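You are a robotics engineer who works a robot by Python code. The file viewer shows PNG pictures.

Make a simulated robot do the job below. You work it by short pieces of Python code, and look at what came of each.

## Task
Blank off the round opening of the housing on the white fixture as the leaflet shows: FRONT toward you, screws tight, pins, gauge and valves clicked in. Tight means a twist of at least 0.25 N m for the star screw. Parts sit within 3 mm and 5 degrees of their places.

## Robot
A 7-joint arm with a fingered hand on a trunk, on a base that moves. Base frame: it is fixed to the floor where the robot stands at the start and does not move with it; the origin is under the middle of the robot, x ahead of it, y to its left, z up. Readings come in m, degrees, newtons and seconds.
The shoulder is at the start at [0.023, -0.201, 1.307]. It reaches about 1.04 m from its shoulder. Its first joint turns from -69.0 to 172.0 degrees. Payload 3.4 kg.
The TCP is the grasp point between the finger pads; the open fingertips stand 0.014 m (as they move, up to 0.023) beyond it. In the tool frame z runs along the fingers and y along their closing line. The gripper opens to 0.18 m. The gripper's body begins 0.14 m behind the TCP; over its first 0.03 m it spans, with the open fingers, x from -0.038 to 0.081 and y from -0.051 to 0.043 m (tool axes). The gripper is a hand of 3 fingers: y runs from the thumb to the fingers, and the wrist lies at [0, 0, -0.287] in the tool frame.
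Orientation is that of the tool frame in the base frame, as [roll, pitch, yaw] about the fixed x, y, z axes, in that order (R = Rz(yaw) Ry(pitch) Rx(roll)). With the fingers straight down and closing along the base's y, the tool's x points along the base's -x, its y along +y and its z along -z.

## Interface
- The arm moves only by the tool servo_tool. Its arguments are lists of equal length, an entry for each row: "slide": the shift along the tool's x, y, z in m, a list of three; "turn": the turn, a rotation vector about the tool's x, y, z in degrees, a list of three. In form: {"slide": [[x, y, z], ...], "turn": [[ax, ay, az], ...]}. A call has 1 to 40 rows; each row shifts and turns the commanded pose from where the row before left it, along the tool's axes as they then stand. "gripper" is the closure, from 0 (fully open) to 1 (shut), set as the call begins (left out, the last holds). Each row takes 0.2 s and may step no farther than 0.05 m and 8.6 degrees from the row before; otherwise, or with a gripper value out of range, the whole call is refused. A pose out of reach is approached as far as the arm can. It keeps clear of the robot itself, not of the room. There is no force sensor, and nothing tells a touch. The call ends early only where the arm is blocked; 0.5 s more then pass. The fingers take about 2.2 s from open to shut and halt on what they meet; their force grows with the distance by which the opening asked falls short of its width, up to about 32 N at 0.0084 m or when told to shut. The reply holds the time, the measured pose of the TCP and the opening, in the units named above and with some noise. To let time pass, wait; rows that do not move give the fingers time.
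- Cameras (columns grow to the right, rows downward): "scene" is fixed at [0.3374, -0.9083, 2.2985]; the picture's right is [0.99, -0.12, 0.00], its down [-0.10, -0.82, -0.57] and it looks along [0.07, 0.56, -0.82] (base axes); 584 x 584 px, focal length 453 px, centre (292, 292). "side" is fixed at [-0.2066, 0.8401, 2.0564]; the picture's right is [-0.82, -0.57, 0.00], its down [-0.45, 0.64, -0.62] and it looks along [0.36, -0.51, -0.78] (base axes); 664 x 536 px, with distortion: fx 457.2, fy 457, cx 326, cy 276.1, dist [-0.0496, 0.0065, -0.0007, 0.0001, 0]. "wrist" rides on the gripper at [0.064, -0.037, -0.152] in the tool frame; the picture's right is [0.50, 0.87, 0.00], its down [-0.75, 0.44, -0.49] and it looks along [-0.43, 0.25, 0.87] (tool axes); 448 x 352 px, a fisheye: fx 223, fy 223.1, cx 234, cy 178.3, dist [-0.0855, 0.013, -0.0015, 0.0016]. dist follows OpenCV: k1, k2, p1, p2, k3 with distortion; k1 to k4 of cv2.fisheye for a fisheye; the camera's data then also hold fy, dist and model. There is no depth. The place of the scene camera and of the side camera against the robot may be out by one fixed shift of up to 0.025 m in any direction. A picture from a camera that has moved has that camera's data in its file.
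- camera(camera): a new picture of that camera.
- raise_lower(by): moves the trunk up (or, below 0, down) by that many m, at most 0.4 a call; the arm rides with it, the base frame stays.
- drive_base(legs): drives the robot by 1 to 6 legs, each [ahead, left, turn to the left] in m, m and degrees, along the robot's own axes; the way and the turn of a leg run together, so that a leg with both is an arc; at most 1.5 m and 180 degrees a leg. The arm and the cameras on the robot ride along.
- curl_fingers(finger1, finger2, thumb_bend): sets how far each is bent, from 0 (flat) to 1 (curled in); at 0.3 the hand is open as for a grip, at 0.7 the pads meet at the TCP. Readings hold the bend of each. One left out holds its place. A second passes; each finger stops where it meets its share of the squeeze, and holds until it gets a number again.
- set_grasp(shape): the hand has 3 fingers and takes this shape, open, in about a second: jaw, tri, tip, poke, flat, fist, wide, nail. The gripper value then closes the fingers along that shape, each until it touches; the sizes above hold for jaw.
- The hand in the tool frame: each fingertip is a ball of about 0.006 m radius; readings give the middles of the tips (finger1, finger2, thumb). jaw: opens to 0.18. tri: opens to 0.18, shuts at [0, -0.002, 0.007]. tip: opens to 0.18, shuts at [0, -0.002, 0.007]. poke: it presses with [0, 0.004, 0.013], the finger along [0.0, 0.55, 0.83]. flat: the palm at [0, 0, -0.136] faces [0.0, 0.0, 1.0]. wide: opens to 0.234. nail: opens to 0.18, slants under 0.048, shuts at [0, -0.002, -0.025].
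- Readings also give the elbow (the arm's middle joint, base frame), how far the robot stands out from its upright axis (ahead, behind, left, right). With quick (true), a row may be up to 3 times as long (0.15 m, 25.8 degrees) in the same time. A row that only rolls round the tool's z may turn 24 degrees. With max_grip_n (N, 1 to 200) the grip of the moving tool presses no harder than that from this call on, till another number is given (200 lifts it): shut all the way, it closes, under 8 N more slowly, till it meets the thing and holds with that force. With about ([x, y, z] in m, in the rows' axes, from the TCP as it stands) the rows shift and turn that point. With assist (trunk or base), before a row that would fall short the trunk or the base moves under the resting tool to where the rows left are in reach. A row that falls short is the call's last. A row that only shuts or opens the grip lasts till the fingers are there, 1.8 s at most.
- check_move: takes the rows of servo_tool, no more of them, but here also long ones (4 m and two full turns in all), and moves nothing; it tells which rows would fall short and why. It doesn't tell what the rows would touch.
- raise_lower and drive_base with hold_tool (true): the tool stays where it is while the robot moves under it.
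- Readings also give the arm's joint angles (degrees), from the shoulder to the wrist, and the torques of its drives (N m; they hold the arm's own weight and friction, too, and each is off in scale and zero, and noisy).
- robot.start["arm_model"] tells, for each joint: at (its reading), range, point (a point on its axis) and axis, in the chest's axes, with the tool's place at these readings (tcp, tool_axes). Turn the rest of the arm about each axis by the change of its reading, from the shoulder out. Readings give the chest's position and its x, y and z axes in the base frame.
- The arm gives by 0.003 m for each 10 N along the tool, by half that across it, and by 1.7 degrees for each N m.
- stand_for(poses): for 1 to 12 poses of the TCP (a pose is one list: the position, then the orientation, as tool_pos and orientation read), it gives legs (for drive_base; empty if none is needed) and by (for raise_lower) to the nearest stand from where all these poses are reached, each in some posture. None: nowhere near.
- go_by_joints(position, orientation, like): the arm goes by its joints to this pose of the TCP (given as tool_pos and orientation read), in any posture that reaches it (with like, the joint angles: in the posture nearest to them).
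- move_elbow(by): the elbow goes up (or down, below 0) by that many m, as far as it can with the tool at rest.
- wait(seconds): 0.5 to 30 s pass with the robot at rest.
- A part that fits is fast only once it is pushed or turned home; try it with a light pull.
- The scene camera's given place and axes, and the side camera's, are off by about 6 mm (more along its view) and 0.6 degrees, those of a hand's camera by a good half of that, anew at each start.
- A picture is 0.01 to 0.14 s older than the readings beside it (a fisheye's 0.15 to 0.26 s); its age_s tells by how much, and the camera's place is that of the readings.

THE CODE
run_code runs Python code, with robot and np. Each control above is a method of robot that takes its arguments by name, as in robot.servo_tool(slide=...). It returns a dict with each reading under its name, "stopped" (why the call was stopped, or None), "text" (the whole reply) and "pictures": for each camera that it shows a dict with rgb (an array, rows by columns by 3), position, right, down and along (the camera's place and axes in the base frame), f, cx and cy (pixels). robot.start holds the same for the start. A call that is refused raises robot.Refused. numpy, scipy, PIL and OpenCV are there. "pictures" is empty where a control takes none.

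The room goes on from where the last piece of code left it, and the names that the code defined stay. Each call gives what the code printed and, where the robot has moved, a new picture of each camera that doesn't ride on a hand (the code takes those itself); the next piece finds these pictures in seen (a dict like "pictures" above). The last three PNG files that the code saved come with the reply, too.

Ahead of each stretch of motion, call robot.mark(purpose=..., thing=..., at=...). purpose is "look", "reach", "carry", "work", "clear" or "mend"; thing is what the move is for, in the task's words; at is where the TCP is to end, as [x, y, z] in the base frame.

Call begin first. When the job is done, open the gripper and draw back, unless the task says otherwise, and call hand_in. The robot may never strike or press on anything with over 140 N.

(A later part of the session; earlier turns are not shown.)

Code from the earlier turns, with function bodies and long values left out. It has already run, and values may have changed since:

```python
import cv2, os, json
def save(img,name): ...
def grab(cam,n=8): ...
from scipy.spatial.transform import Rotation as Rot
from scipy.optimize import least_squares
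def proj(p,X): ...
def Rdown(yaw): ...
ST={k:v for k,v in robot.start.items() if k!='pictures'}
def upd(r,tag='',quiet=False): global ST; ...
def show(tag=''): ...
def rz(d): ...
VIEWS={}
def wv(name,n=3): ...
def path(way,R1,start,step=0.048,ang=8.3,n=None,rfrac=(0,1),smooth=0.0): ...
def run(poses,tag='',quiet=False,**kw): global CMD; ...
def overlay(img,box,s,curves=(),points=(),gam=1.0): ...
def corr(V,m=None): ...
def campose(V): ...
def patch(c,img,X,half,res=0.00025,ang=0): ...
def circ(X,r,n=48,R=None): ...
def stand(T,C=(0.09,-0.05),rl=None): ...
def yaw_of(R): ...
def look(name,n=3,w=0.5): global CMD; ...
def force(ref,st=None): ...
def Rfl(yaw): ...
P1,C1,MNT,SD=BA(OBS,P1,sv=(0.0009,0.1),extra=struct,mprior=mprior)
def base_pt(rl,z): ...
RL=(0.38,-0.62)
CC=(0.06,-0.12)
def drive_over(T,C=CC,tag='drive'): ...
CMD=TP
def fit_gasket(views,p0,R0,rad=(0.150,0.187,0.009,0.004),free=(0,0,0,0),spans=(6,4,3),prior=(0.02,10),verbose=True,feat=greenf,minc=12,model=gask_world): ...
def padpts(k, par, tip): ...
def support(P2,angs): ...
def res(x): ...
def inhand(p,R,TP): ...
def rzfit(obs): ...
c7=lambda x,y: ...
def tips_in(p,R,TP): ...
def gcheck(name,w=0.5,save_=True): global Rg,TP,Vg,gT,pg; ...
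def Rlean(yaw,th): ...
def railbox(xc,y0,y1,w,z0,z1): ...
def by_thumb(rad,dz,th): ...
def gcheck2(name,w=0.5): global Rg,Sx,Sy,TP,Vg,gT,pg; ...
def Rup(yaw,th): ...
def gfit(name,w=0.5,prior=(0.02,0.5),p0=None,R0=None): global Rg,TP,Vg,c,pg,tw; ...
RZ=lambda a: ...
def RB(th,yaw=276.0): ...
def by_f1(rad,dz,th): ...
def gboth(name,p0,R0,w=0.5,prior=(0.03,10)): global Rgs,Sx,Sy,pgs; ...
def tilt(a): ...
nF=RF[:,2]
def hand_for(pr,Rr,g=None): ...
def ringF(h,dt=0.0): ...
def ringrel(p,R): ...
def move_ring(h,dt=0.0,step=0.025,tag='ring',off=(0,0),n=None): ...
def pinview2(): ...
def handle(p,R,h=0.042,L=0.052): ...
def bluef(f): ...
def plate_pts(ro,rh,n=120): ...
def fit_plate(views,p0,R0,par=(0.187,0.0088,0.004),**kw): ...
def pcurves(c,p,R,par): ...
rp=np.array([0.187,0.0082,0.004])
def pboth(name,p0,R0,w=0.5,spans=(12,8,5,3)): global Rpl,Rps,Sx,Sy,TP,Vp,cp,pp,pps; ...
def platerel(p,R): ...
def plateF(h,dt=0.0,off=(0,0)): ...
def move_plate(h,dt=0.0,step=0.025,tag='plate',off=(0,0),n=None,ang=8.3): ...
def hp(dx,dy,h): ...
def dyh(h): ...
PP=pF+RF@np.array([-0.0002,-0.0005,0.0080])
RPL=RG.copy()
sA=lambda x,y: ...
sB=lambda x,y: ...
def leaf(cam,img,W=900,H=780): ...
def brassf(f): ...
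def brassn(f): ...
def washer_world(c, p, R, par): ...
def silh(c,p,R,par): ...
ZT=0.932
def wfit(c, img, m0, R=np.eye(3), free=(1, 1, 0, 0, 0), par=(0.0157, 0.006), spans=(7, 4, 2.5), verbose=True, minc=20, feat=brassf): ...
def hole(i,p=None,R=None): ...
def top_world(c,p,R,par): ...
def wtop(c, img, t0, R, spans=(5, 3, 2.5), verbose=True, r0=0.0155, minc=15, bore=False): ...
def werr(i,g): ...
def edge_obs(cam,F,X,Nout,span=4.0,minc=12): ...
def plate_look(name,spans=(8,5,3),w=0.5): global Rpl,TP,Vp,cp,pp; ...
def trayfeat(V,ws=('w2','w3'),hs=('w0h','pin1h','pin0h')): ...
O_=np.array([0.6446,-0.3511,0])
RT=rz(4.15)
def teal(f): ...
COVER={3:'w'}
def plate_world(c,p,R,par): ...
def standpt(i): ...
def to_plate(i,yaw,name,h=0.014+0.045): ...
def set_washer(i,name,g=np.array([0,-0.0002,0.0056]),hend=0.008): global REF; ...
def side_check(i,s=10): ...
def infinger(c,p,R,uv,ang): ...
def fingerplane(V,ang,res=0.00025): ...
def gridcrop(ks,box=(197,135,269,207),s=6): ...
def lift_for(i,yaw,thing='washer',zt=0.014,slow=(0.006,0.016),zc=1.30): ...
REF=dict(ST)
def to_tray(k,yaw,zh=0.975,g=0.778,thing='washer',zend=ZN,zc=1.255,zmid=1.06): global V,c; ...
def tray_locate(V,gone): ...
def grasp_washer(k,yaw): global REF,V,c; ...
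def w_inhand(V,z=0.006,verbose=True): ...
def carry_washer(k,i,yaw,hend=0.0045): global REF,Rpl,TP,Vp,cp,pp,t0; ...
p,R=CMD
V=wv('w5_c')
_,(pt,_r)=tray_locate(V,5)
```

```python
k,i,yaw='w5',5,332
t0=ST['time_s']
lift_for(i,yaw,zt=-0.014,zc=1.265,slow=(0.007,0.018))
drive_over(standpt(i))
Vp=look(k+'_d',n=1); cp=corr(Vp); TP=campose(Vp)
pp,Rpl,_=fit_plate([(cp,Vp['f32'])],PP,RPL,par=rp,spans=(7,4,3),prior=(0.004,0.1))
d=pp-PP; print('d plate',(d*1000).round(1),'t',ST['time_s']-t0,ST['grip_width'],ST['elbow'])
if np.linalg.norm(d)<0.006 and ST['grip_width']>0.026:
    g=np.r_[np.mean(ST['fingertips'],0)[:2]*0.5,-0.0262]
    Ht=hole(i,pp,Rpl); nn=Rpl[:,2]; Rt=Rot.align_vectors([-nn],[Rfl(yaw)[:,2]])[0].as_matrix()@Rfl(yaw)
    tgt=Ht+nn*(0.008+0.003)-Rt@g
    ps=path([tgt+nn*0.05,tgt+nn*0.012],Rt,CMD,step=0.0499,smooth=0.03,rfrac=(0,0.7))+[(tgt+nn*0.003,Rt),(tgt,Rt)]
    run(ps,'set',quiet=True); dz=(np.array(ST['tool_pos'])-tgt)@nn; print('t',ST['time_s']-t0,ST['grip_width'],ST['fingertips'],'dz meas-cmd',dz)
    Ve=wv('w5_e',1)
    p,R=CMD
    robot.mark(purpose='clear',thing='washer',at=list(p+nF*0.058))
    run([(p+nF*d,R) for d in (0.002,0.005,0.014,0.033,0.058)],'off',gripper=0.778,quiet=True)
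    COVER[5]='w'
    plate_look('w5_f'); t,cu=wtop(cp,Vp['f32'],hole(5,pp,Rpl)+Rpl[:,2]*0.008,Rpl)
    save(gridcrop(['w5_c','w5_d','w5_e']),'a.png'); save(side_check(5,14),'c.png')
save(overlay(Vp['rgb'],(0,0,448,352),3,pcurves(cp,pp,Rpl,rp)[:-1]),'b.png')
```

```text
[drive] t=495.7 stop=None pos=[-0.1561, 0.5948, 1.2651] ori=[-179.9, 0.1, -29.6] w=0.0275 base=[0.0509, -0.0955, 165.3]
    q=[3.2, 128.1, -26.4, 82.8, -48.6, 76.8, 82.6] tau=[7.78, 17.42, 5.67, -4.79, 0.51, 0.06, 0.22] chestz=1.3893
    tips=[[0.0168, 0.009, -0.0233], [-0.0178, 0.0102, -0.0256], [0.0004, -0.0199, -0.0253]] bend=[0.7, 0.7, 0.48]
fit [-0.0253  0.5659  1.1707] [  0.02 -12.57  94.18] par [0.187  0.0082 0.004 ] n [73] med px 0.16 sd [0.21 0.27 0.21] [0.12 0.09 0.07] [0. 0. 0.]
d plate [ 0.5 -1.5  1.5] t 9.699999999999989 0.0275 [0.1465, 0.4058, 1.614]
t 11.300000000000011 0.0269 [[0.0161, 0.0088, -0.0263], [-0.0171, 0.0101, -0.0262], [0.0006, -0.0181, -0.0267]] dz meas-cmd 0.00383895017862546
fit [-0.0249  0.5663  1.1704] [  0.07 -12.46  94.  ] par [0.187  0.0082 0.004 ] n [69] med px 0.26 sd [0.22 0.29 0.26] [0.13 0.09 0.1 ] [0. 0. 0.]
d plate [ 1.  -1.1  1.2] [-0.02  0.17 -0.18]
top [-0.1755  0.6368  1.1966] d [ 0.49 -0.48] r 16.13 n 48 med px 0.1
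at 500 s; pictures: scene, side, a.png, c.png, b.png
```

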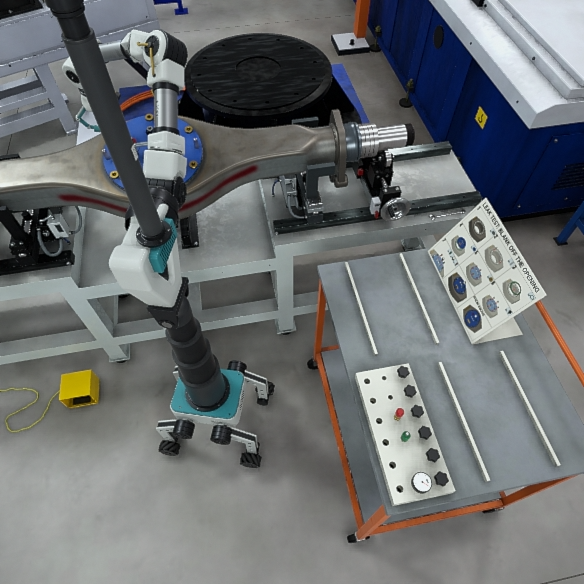

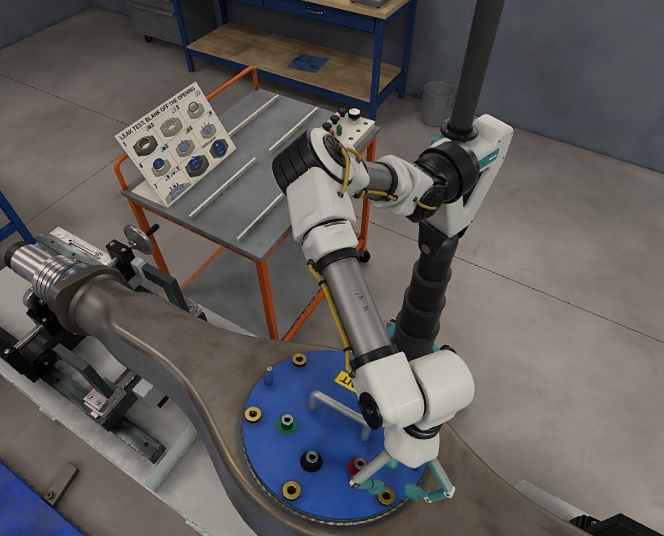

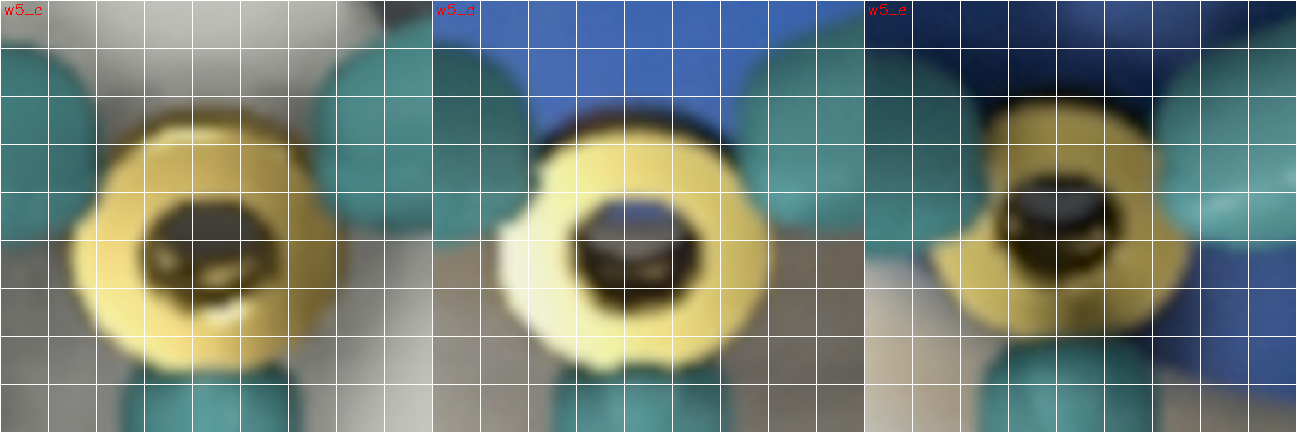

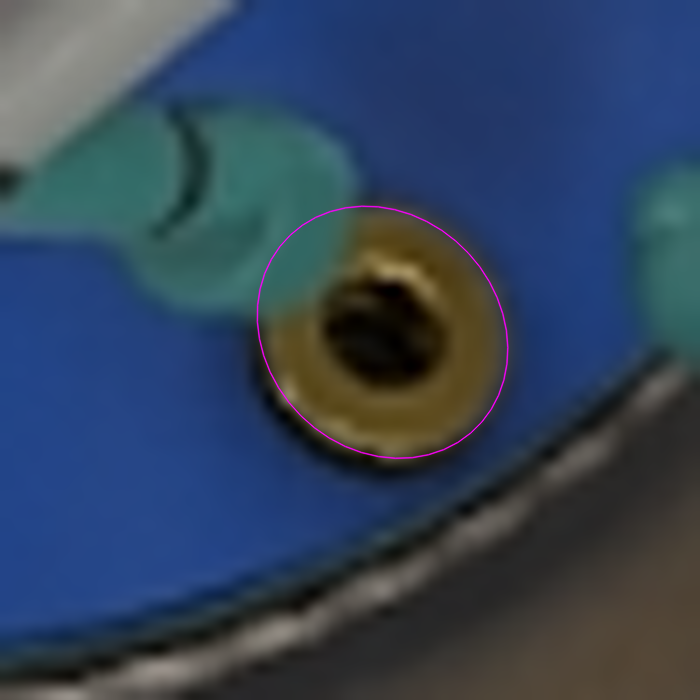

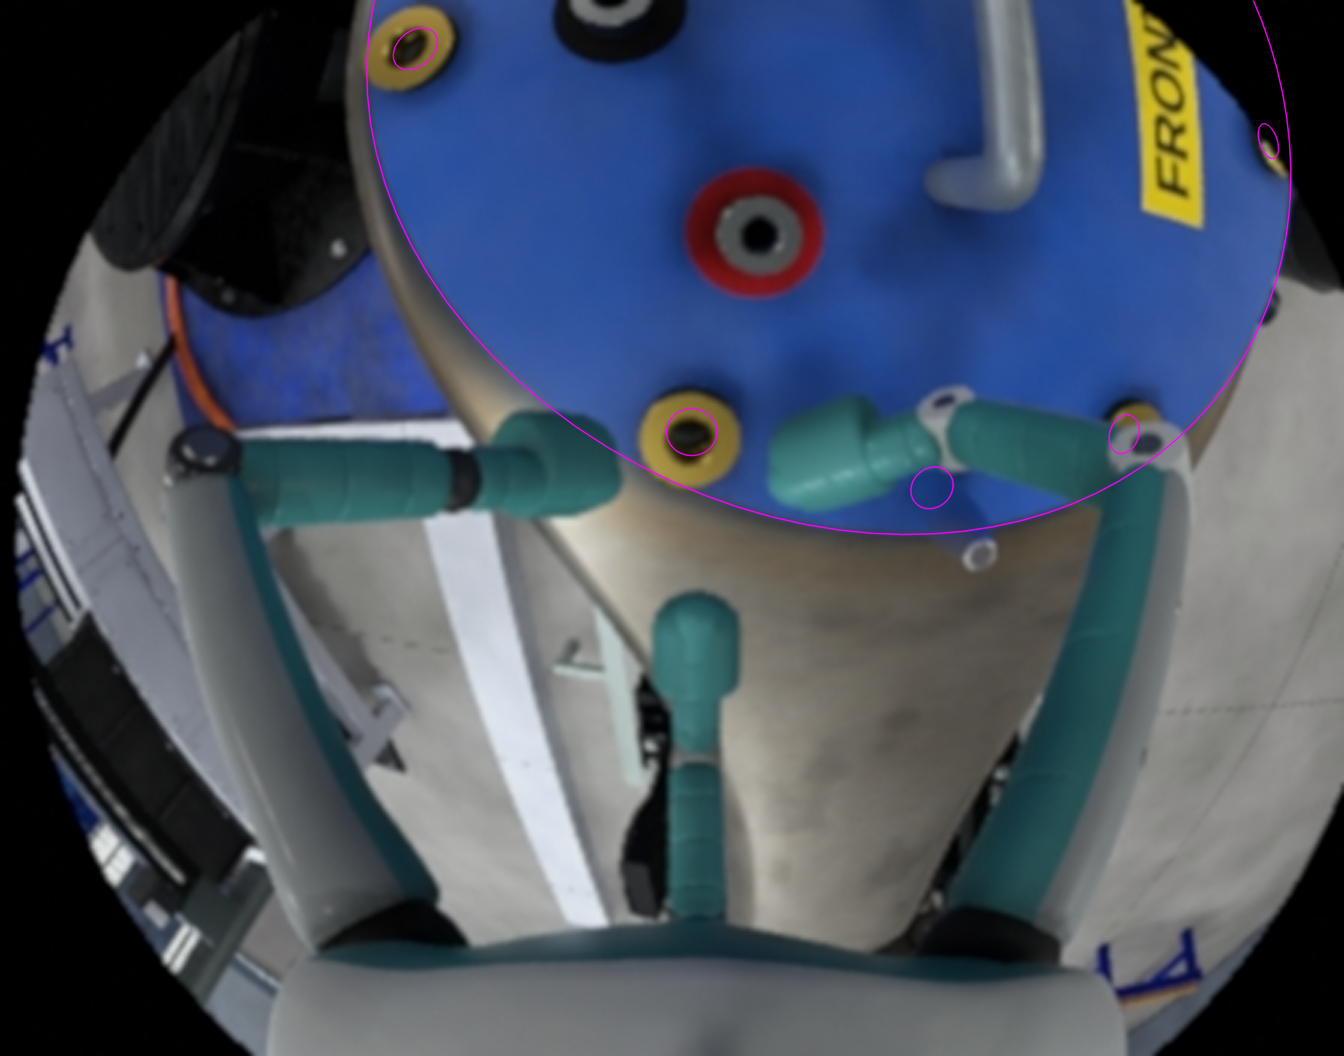

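```python
ims=[]
for k,ss in [('w4_a',['s4','s5']),('pin1_a',['s2','s3']),('pin0_r',['s0','s1'])]:
    V=VIEWS[k]; c=corr(V)
    for s_ in ss:
        im=patch(c,V['rgb'],np.r_[P1[s_][:2],0.955],0.032,0.00016,ang=4.15); im=(255*(im/255.)**0.6).astype(np.uint8).copy()
        n=im.shape[0]//2
        for r_ in (0.016,0.020): cv2.circle(im,(n,n),int(r_/0.00016),(255,0,255),1)
        cv2.putText(im,k+' '+s_,(3,14),0,0.5,(255,0,0),1); ims.append(im)
save(np.vstack([np.hstack(ims[:3]),np.hstack(ims[3:])]),'a.png')
ims=[]
for k,s_ in [('w2_b','s2'),('w2_b','s1'),('w2_c','s1'),('w2_c','s2'),('w5_a','s4'),('lvl_b','s1'),('lvl_c','s1'),('w3_a','s1')]:
    V=VIEWS[k]; c=corr(V); u=proj(c,np.r_[P1[s_][:2],0.946][None])[0]
    x0=int(round(u[0]))-26; y0=int(round(u[1]))-26
    pad=cv2.copyMakeBorder(V['rgb'],100,100,100,100,cv2.BORDER_CONSTANT)
    X=P1[s_][:2]
    cur=[proj(c,circ(np.r_[X,0.955],0.02))+100,proj(c,circ(np.r_[X,0.932],0.01))+100]
    im=overlay(pad,(x0+100,y0+100,x0+152,y0+152),6,cur,gam=0.55); cv2.putText(im,k+' '+s_,(3,14),0,0.5,(255,0,0),1); ims.append(im)
save(np.vstack([np.hstack(ims[:4]),np.hstack(ims[4:])]),'b.png')
```

```text
at 500 s; pictures: a.png, b.png
```

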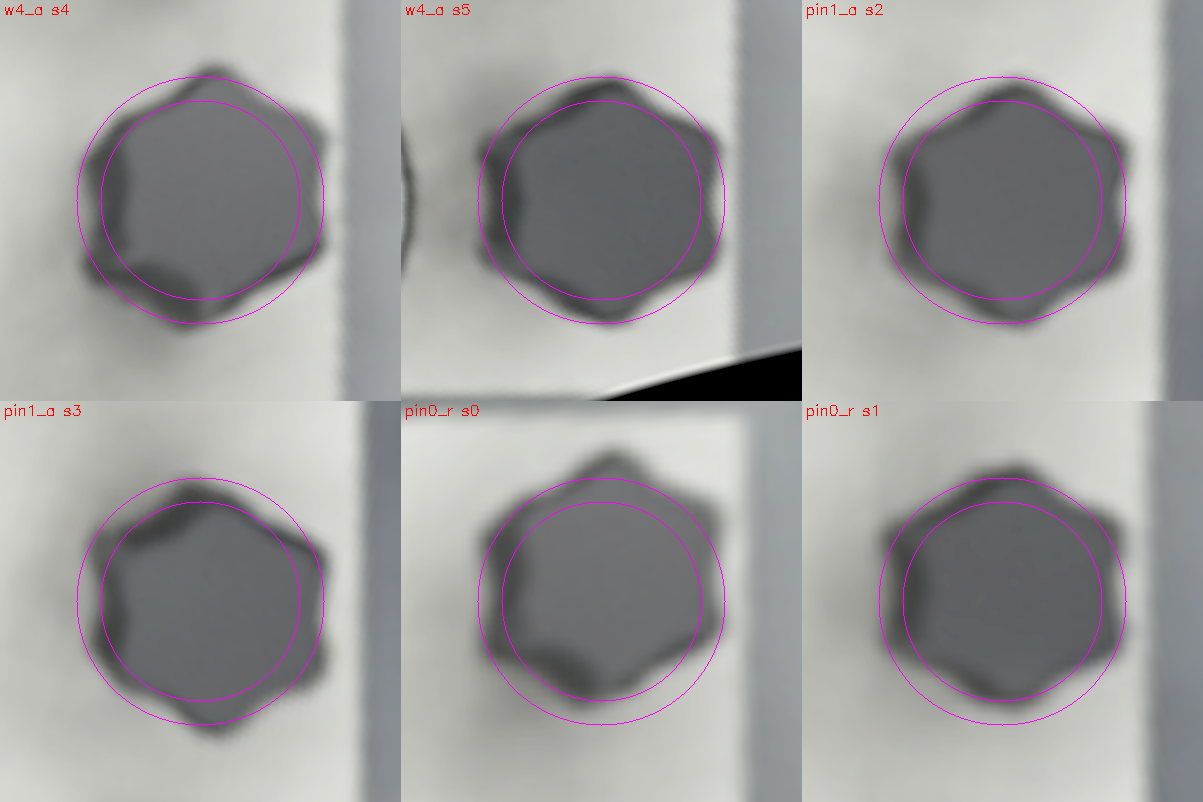

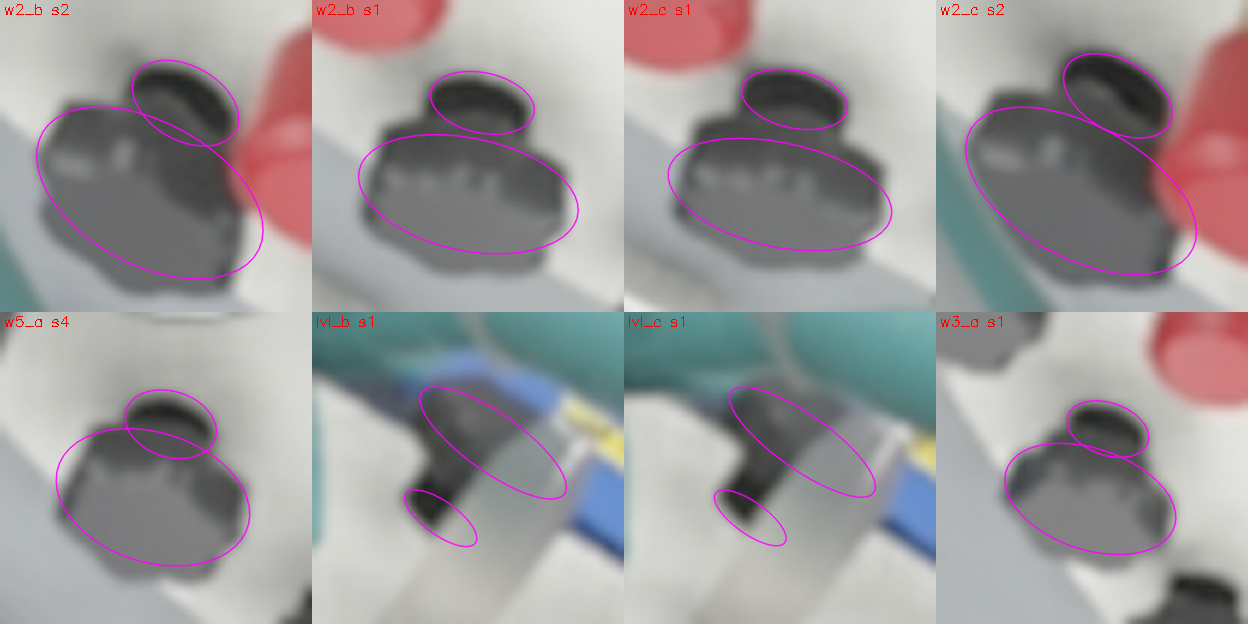

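```python
TK=np.radians(np.arange(0,360,5.))
def knob_world(c,p,R,par):
    # p: centre of the top face, R: x axis through a valley; par: mean radius, lobe amplitude, thickness
    r=par[0]-par[1]*np.cos(6*TK); dr=6*par[1]*np.sin(6*TK)
    er=np.c_[np.cos(TK),np.sin(TK),0*TK]; et=np.c_[-np.sin(TK),np.cos(TK),0*TK]
    N=er*r[:,None]-et*dr[:,None]; N/=np.linalg.norm(N,axis=1)[:,None]
    Xw=p+(er*r[:,None])@R.T; Nw=N@R.T
    near=((c['position']-Xw)*Nw).sum(1)>0
    return Xw-np.outer(near,R[:,2])*par[2],Nw
def darkf(f): return 255-f.astype(np.float32).mean(2)
def knob_curves(c,p,R,par):
    r=par[0]-par[1]*np.cos(6*TK); X=p+np.c_[r*np.cos(TK),r*np.sin(TK),0*TK]@R.T; X=np.vstack([X,X[:1]])
    return [proj(c,X),(proj(c,X-R[:,2]*par[2]),(0,255,255))]
# refined cameras for the tray views
CAMS={}
for k,gone in [('w0_a',0),('w1_a',1),('w2_a',2),('w2_b',2),('w2_c',2),('w3_a',3),('w4_a',4),('w5_a',5)]:
    import io,contextlib
    with contextlib.redirect_stdout(io.StringIO()): CAMS[k]=tray_locate(VIEWS[k],gone)[0]
x=np.array([0.117,0.0,0.960,0.0183,0.0016,0.011,0.0])
def kn(x,i): return O_+RT@[x[0],x[1]-0.066*i,x[2]],RT@rz(np.degrees(x[6])),x[3:6]
for sp in (4,3,2.5):
    OB=[]
    for k,c in CAMS.items():
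        F=darkf(VIEWS[k]['f32']); edge_obs.n=np.array([0,0,1.])
        for i in range(6):
            X,N=knob_world(c,*kn(x,i)); u=proj(c,X)
            if np.ptp(u[:,0])<25: continue
            o=edge_obs(c,F,X,N,span=sp,minc=45)
            im=VIEWS[k]['f32']; o=[a for a in o if np.ptp(im[int(round((a[1]-1.5*a[2])[1])),int(round((a[1]-1.5*a[2])[0]))])<16 and np.ptp(im[int(round((a[1]+2*a[2])[1])),int(round((a[1]+2*a[2])[0]))])<25]
            if len(o)>25: OB.append((c,i,[a[0] for a in o],np.array([a[1] for a in o]),np.array([a[2] for a in o])))
    s=least_squares(lambda y:np.concatenate([((proj(c,knob_world(c,*kn(y,i))[0][ii])-U)*Nn).sum(1) for c,i,ii,U,Nn in OB]),x,loss='soft_l1',f_scale=0.3,x_scale=0.001); x=s.x
    print(len(OB),(x*1000).round(2),np.median(np.abs(s.fun)))
XK=x.copy(); KP=x[3:6].copy()
ims=[]
for k,i in [('w2_b',2),('w2_b',1),('w4_a',4),('w4_a',5),('w5_a',4),('w3_a',4),('w1_a',1),('w0_a',0)]:
    c=CAMS[k]; u=proj(c,kn(x,i)[0][None]-[0,0,0.008])[0]; x0=int(round(u[0]))-28; y0=int(round(u[1]))-28
    pad=cv2.copyMakeBorder(VIEWS[k]['rgb'],100,100,100,100,cv2.BORDER_CONSTANT)
    cu=knob_curves(c,*kn(x,i)); ims.append(overlay(pad,(x0+100,y0+100,x0+156,y0+156),6,[cu[0]+100,(cu[1][0]+100,cu[1][1])],gam=0.55))
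save(np.vstack([np.hstack(ims[:4]),np.hstack(ims[4:])]),'b.png')
```

```text
33 [116.72   0.13 960.64  17.88   1.3   12.08   9.15] 0.37908253122767954
30 [116.64   0.09 960.91  17.76   1.28  12.33   9.54] 0.3381132419202296
29 [116.66   0.08 960.89  17.76   1.28  12.14   7.64] 0.30667516020592067
at 500 s; pictures: b.png
```

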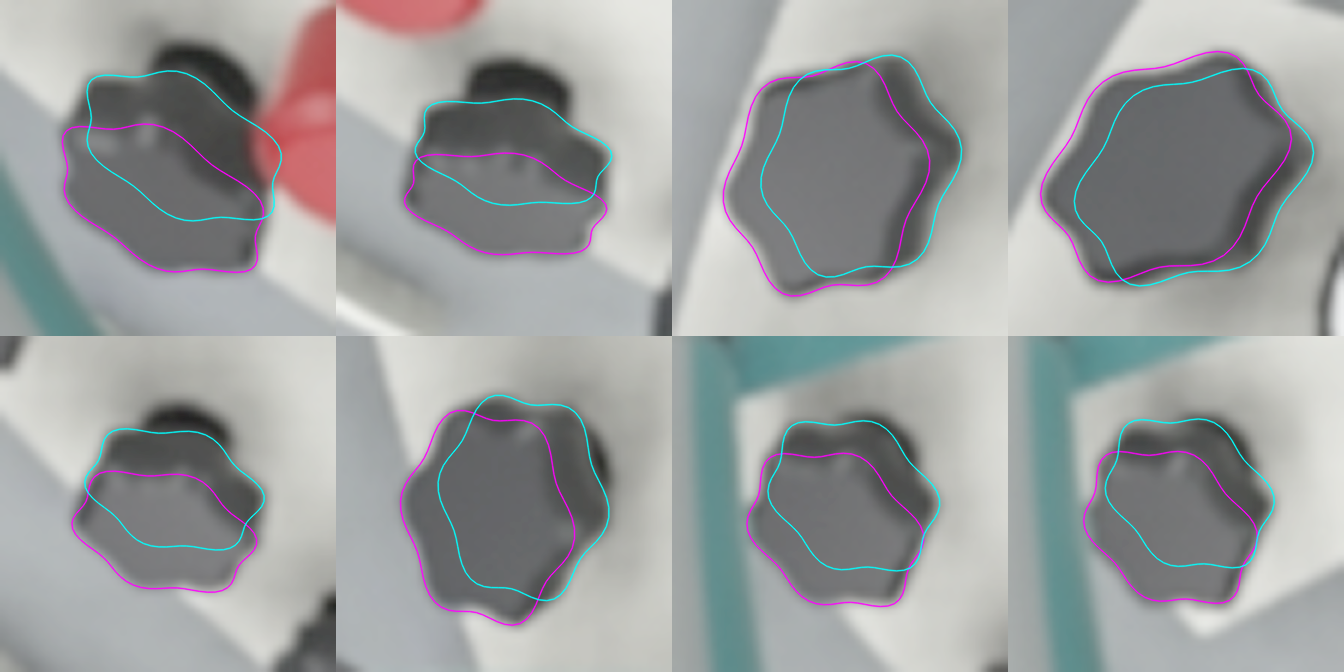

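```python
for i in range(6): P1[f's{i}']=kn(XK,i)[0]
ZS=0.955+0.007
k='s0'; T=P1[k]; yaw=274.15
robot.mark(purpose='reach',thing='star screw',at=[T[0],T[1],ZS])
h=stand(T,C=CC,rl=RL)[2]; dh=(h-ST['robot x, y, heading'][2]+180)%360-180
run(path([base_pt(RL,1.30)],Rdown(yaw_of(CMD[1])+30),CMD),'up',quiet=True)
drive_over(T)
upd(robot.set_grasp(shape='jaw'),'jaw',True)
ps=path([[T[0],T[1],1.10],[T[0],T[1],1.01]],Rdown(yaw),CMD,smooth=0.05,rfrac=(0,0.9))
run(ps,'down',gripper=0.73,max_grip_n=200)
V=look('s0_a'); c=corr(V)
def kfit(c,img,p0,R0,feat=darkf,free=(1,1,0,1),spans=(6,4,2.5),minc=40,verbose=True,par=None):
    # free: x,y,z,yaw
    par=KP if par is None else par
    F=feat(img); x=np.zeros(4); sg=np.where(np.array(free)>0,[0.01,0.01,0.01,0.3],1e-6)
    mk=lambda y:(p0+R0@y[:3],R0@rz(np.degrees(y[3])),par)
    for sp in spans:
        edge_obs.n=R0[:,2]; o=edge_obs(c,F,*knob_world(c,*mk(x)),span=sp,minc=minc)
        px=lambda q:img[int(round(q[1])),int(round(q[0]))]
        tl=lambda q:q[1]>q[0]*1.25+6 and q[1]>q[2]*0.9
        o=[a for a in o if not tl(px(a[1]-1.5*a[2])) and not tl(px(a[1]+2*a[2]))]
        if len(o)<12: return None
        ii=[a[0] for a in o]; U=np.array([a[1] for a in o]); Nn=np.array([a[2] for a in o])
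        s=least_squares(lambda y:np.r_[y/sg,((proj(c,knob_world(c,*mk(y))[0][ii])-U)*Nn).sum(1)/0.35],x,loss='soft_l1',x_scale=[0.001,0.001,0.001,0.03]); x=s.x
    p,R,_=mk(x)
    if verbose: print('knob',p.round(4),'d',(x[:3]*1000).round(2),'yaw',round(np.degrees(x[3]),1),'n',len(o),'med px',round(float(np.median(np.abs(s.fun[4:]))*0.35),2))
    return p,R,knob_curves(c,p,R,par)
f=kfit(c,V['f32'],P1[k],RT); tray_locate(V,6)
save(overlay(V['rgb'],(0,0,448,352),3,f[2]),'a.png')
S_w=grab('side',8); N_w=grab('scene',8)
```

```text
[drive] t=506.9 stop=None pos=[0.7607, -0.3558, 1.3002] ori=[179.9, 0.1, -122.9] w=0.04 base=[0.0652, -0.1269, 39.7]
    q=[3.3, 126.2, -20.2, 78.1, -51.5, 84.1, 51.0] tau=[6.98, 18.46, 5.78, -4.4, 0.42, 0.15, 0.16] chestz=1.3883
    tips=[[0.022, 0.0127, -0.0252], [-0.0228, 0.0129, -0.0253], [-0.0003, -0.0262, -0.0252]] bend=[0.66, 0.66, 0.48]
[down] t=509.9 stop=None pos=[0.7615, -0.3425, 1.0107] ori=[-179.7, -0.1, -85.8] w=0.0485 base=[0.0653, -0.1268, 39.7]
    q=[-14.9, 102.9, -14.2, 83.9, -73.2, 62.6, 25.6] tau=[9.27, 18.6, 6.3, -1.22, 0.29, 0.0, 0.23] chestz=1.3883
    tips=[[0.0258, 0.0146, 0.0074], [-0.0256, 0.0154, 0.008], [0.0001, -0.0297, 0.0074]] bend=[0.59, 0.59, 0.6]
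knob [ 0.7612 -0.3425  0.9609] d [ 0.27  0.1  -0.  ] yaw -0.1 n 72 med px 0.18
['w0h', 'w2h', 'w3h', 'pin1h']
locate: d [ 0.31 -0.3   0.66] [-0.   -0.    0.03] sd [0.27 0.21 0.44] err [0.01 0.1  0.1  0.07] -> tool [ 0.7608 -0.3416  1.01  ] [-179.79   -0.04  -85.87]
at 510 s; pictures: scene, side, a.png
```

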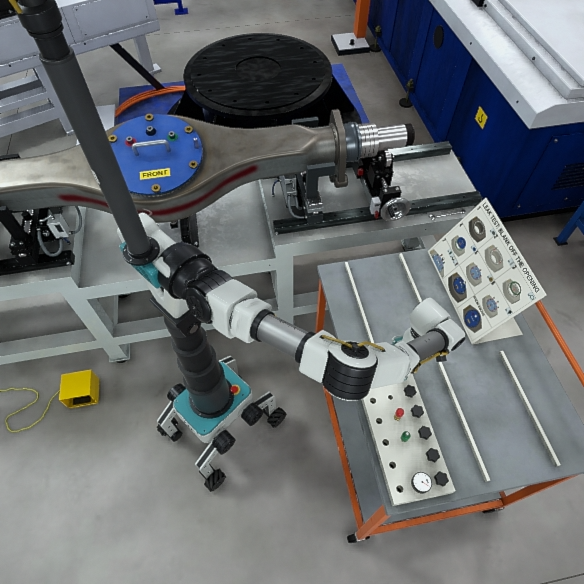

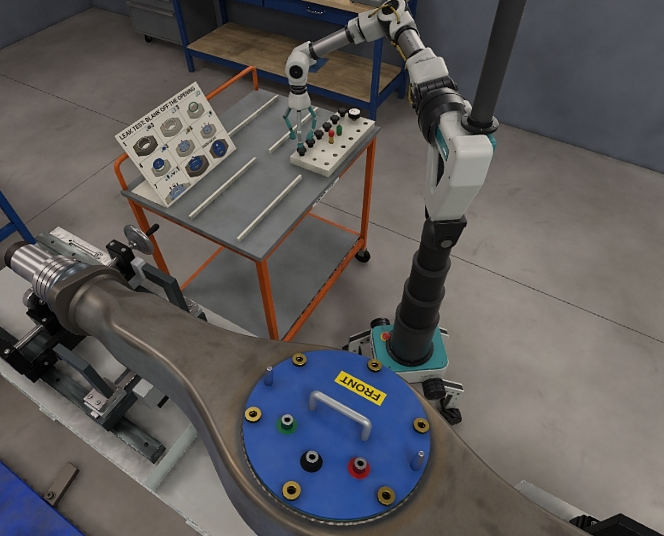

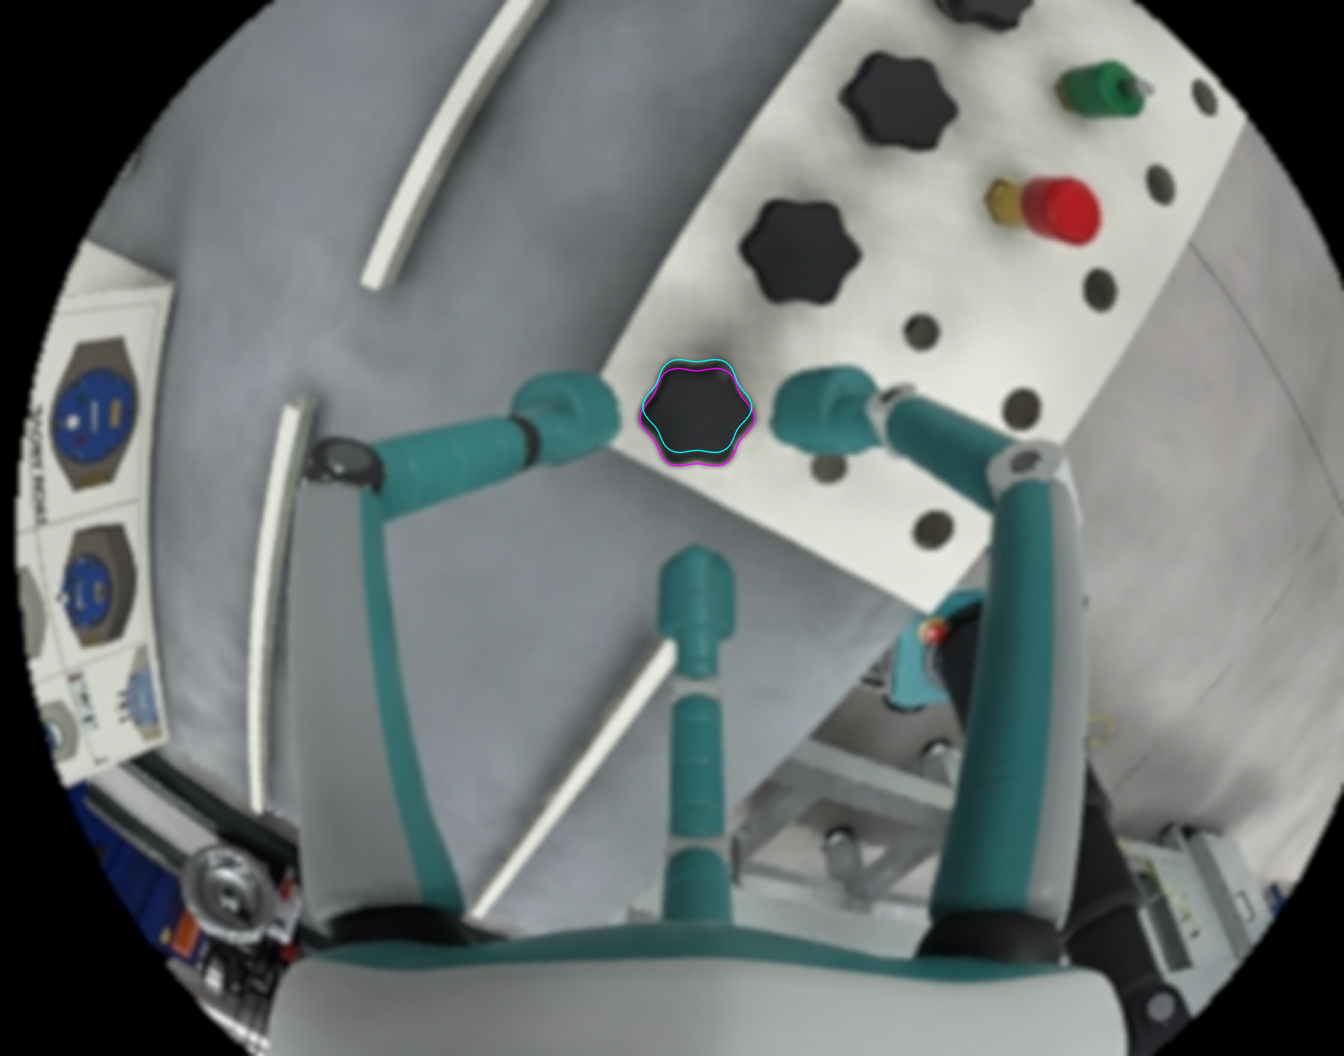

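```python
def grasp_screw(k,f,N=12):
    global REF,V,c,gK
    R=Rdown(yaw_of(CMD[1])); y0=np.degrees(np.arctan2(f[1][1,0],f[1][0,0])); y=yaw_of(R); y=y+((y0-(y+90)+30)%60-30); R=Rdown(y)
    tgt=np.r_[f[0][:2],0.961]
    run(path([tgt+[0,0,0.025],tgt],R,CMD,step=0.022),'round knob',quiet=True); REF=dict(ST)
    run([CMD]*4,'close',quiet=True,gripper=1.0,max_grip_n=N); print(ST['grip_width'],ST['fingertips'],force(REF))
    V=look(k+'_c'); c=corr(V); print(ST['grip_width'],ST['fingertips'],np.hypot(*np.array(ST['fingertips'])[:,:2].T))
    f2=kfit(c,V['f32'],f[0],f[1]); p,R=CMD; gK=(f2[0]-p)@R; print('knob top in hand',(gK*1000).round(1))
    return f2
f2=grasp_screw('s0',f)
p,R=CMD; tips=np.array(ST['fingertips'])@R.T+p
save(overlay(V['rgb'],(180,100,290,210),9,f2[2]+[proj(c,circ(t_,0.006)) for t_ in tips],gam=0.7),'a.png')
```

```text
0.0318 [[0.018, 0.0119, 0.0073], [-0.0185, 0.0105, 0.0069], [0.0001, -0.02, 0.0063]] [ 0.45  0.39 -0.78  0.05  0.05  0.1 ]
0.0318 [[0.018, 0.0119, 0.0073], [-0.0185, 0.0105, 0.0069], [0.0001, -0.02, 0.0063]] [0.0216 0.0213 0.02  ]
knob [ 0.7594 -0.3422  0.9609] d [-1.74  0.38 -0.  ] yaw 0.2 n 39 med px 0.29
knob top in hand [-1.9  1.   0.6]
at 515 s; pictures: scene, side, a.png
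```

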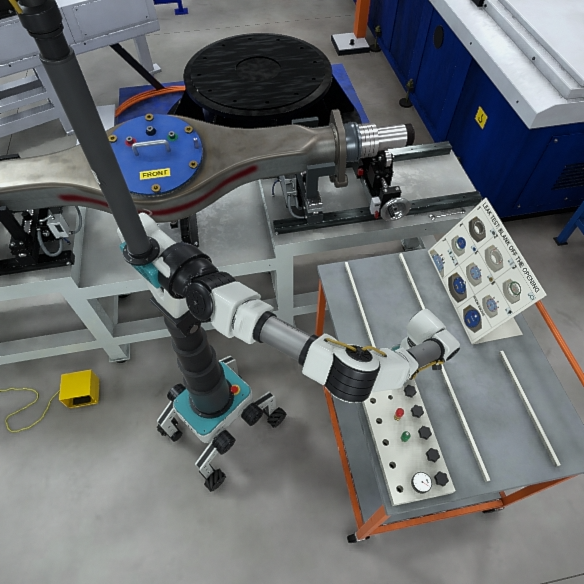

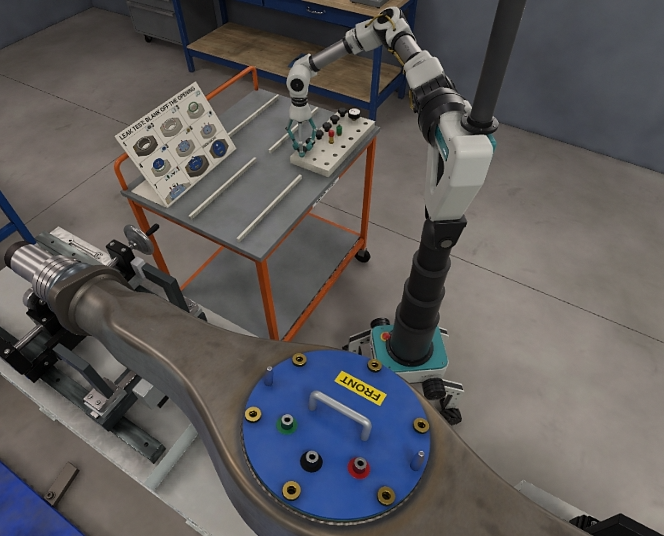

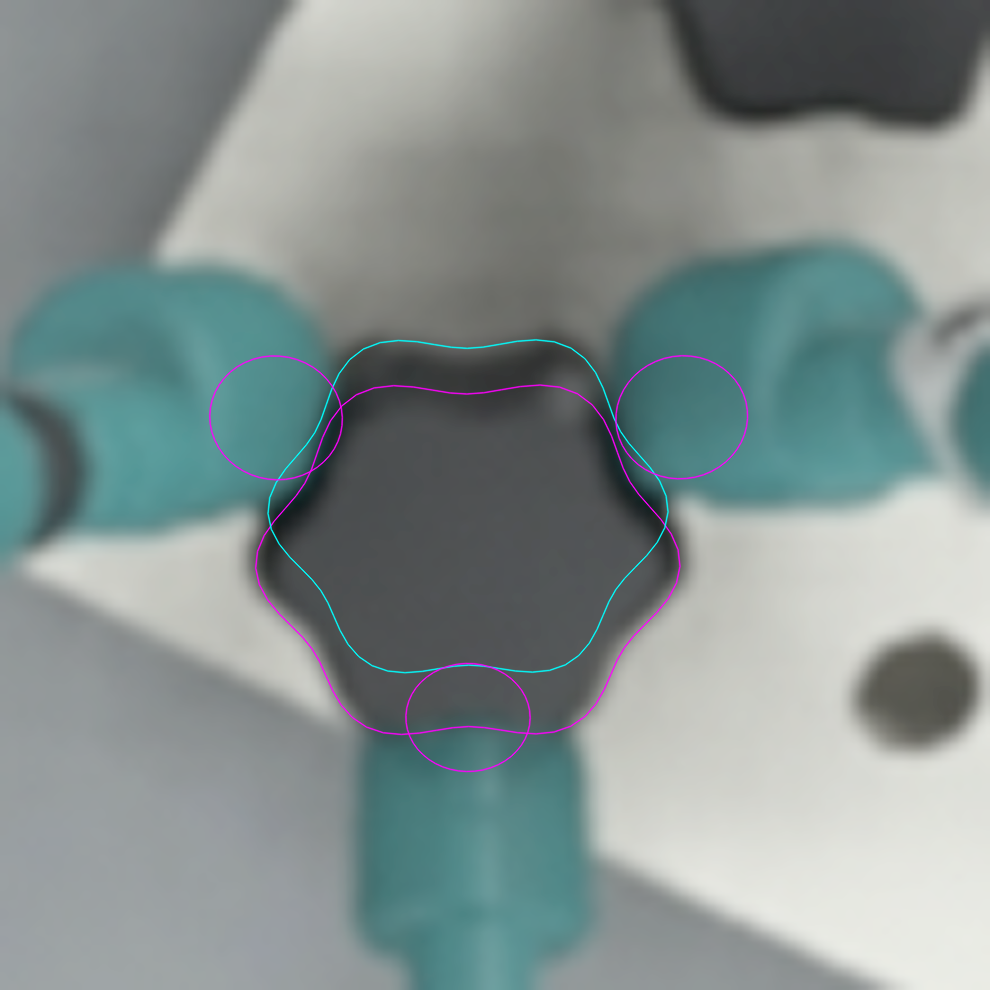

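```python
cc,(pt,Rt_)=tray_locate(V,6)
for k in ['s0','s1','s2']:
    f3=kfit(cc,V['f32'],P1[k],RT)
    if f3: print(k,((f3[0]-pt)@Rt_*1000).round(1))
f3=kfit(cc,V['f32'],P1['s0'],RT,free=(1,1,1,1)); print(((f3[0]-pt)@Rt_*1000).round(1))
save(overlay(V['rgb'],(0,0,448,352),3,f3[2],gam=0.8),'a.png')
```

```text
['w1h', 'w2h', 'pin0h', 'pin1h']
locate: d [-0.65 -0.72 -0.51] [ 0. -0. -0.] sd [0.22 0.14 0.37] err [0.04 0.02 0.01 0.04] -> tool [ 0.7599 -0.3447  0.961 ] [179.97  -0.08 -85.82]
knob [ 0.7589 -0.3432  0.9609] d [-2.04 -0.43 -0.  ] yaw 0.0 n 39 med px 0.3
s0 [-1.6  0.9  0.1]
knob [ 0.7661 -0.4082  0.9609] d [0.35 0.16 0.  ] yaw 0.2 n 72 med px 0.21
s1 [63.8 -1.5  0.2]
knob [ 0.7708 -0.4738  0.9609] d [ 0.31  0.39 -0.  ] yaw 0.1 n 72 med px 0.28
s2 [129.6  -1.4   0.3]
knob [ 0.7587 -0.3427  0.9599] d [-2.3   0.03 -0.98] yaw 0.0 n 39 med px 0.25
[-2.1  1.1  1.1]
at 515 s; pictures: a.png
```

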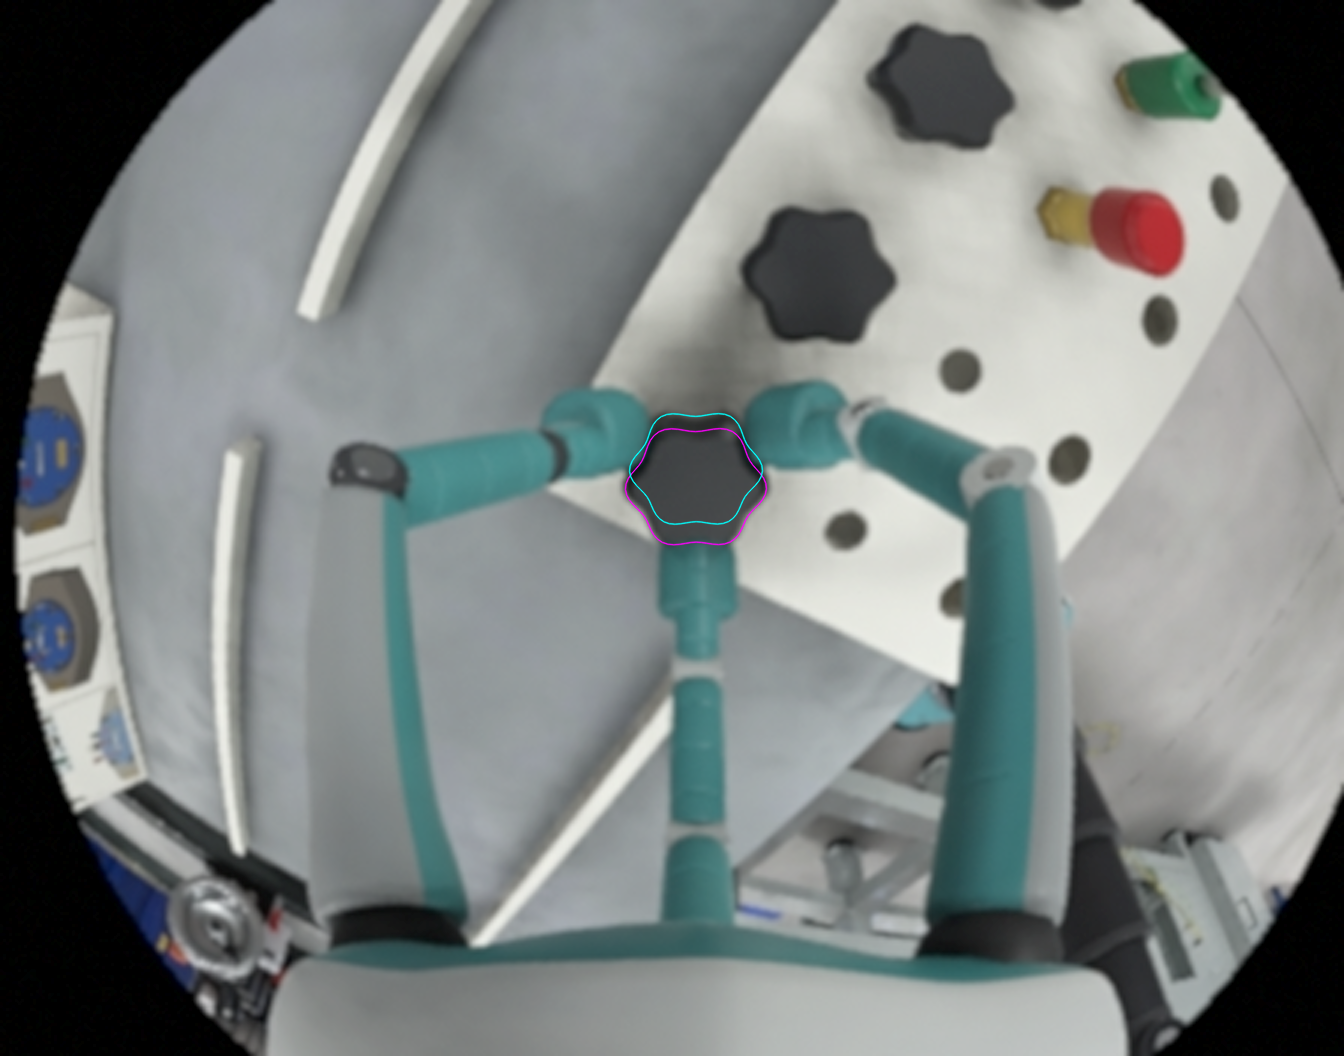

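```python
p,R=CMD; d=np.r_[(P1['s0']+RT@[0.0003,0.0002,0]-pt)[:2],0]; print(d)
robot.mark(purpose='mend',thing='star screw',at=list(p+d))
run([(p,R),(p+d*0.6,R),(p+d,R)],'loosen',gripper=0.77,quiet=True)
V=look('s0_b'); c=corr(V); cc,(pt,Rt_)=tray_locate(V,6); f3=kfit(cc,V['f32'],P1['s0'],RT); e=(f3[0]-pt)@Rt_; print((e*1000).round(1),ST['fingertips'])
save(overlay(V['rgb'],(180,100,290,210),9,f3[2],gam=0.7),'a.png')
```

```text
[0.0013 0.0024 0.    ]
['w1h', 'w2h', 'pin0h', 'pin1h']
locate: d [ 0.52 -0.27  0.68] [-0.    0.01  0.03] sd [0.25 0.16 0.41] err [2.17 0.11 0.06 0.18] -> tool [ 0.7628 -0.343   0.9616] [-180.      0.05  -85.87]
knob [ 0.7598 -0.3441  0.9609] d [-1.23 -1.43 -0.  ] yaw 1.1 n 56 med px 0.28
[0.8 3.  0.7] [[0.0232, 0.0127, 0.0079], [-0.0231, 0.0129, 0.0079], [0.0, -0.027, 0.0073]]
at 517 s; pictures: scene, side, a.png
```

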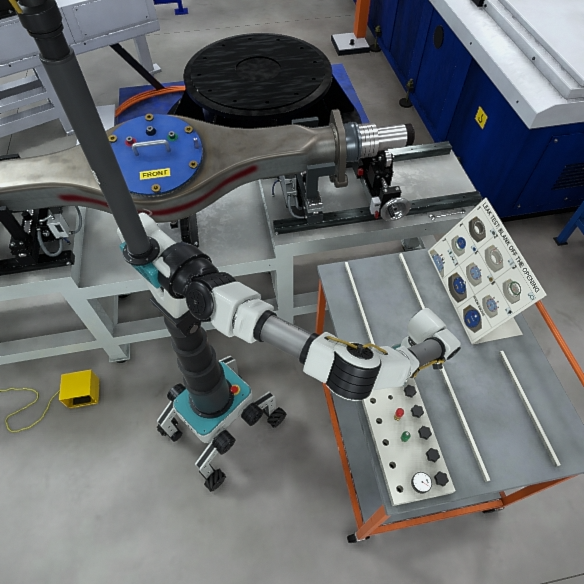

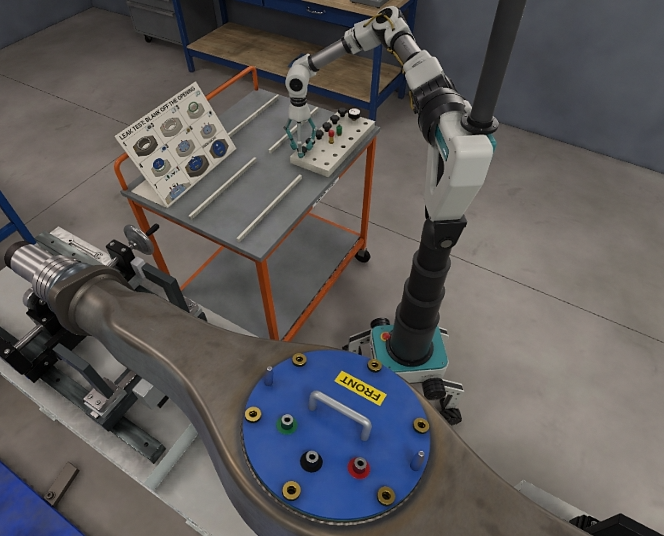

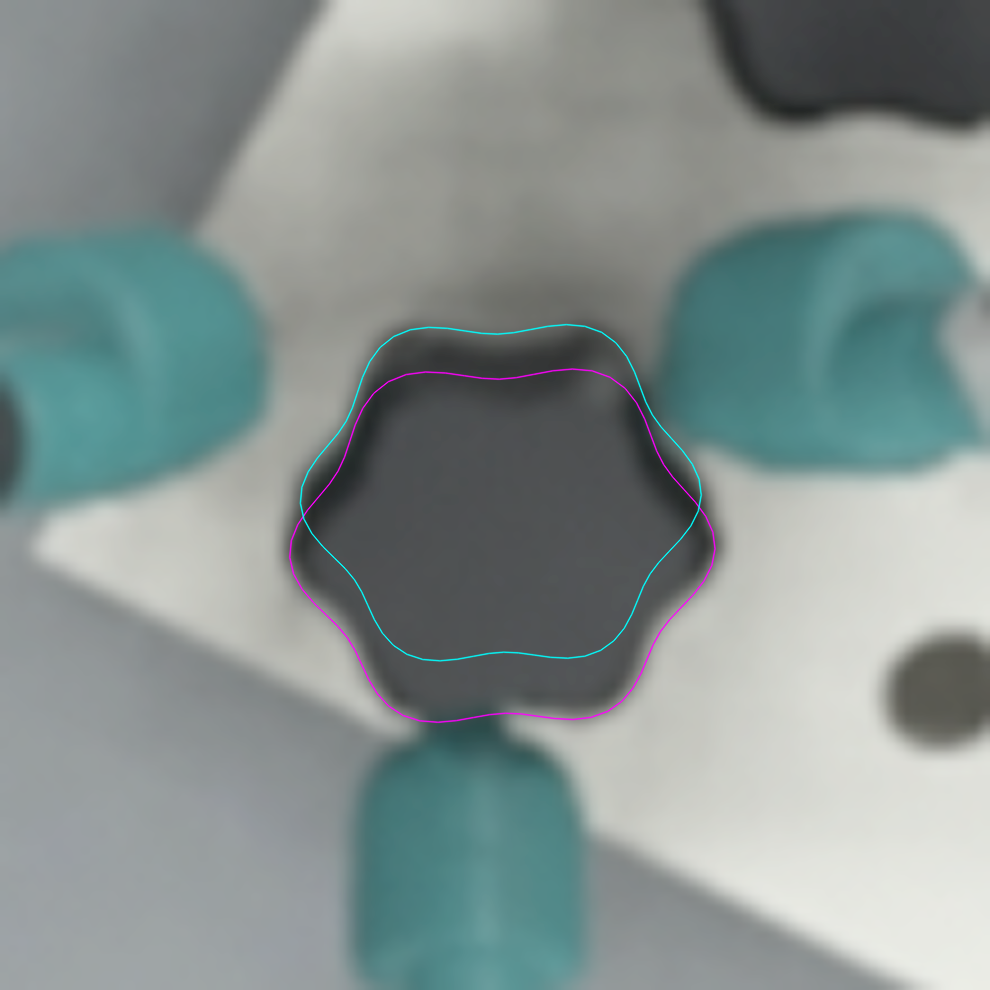

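```python
p,R=CMD; t=p+R@np.array([0.0009,0.0026,0.0004])
run([(t,R)],'centre',quiet=True)
run([CMD]*3,'close',quiet=True,gripper=1.0,max_grip_n=12); print(ST['grip_width'],ST['fingertips'],force(REF))
V=look('s0_c'); c=corr(V); cc,(pt,Rt_)=tray_locate(V,6); f3=kfit(cc,V['f32'],P1['s0'],RT); gK=(f3[0]-pt)@Rt_; print((gK*1000).round(1),ST['fingertips'])
save(overlay(V['rgb'],(180,100,290,210),9,f3[2],gam=0.7),'a.png')
```

```text
0.0305 [[0.0187, 0.01, 0.0072], [-0.0185, 0.0106, 0.0065], [0.0, -0.0216, 0.0071]] [ 0.26  0.23 -1.09  0.02  0.03  0.05]
['w1h', 'w2h', 'pin0h', 'pin1h']
locate: d [ 0.1  -0.14 -0.24] [ 0.01 -0.01  0.04] sd [0.24 0.14 0.38] err [0.1  0.09 0.09 0.03] -> tool [ 0.7607 -0.3432  0.9607] [-179.99   -0.09  -85.86]
knob [ 0.7602 -0.3428  0.9609] d [-0.73 -0.15 -0.  ] yaw 0.9 n 37 med px 0.3
[-0.5  0.4 -0.2] [[0.0187, 0.01, 0.0072], [-0.0185, 0.0106, 0.0065], [0.0, -0.0216, 0.0071]]
at 520 s; pictures: scene, side, a.png
```

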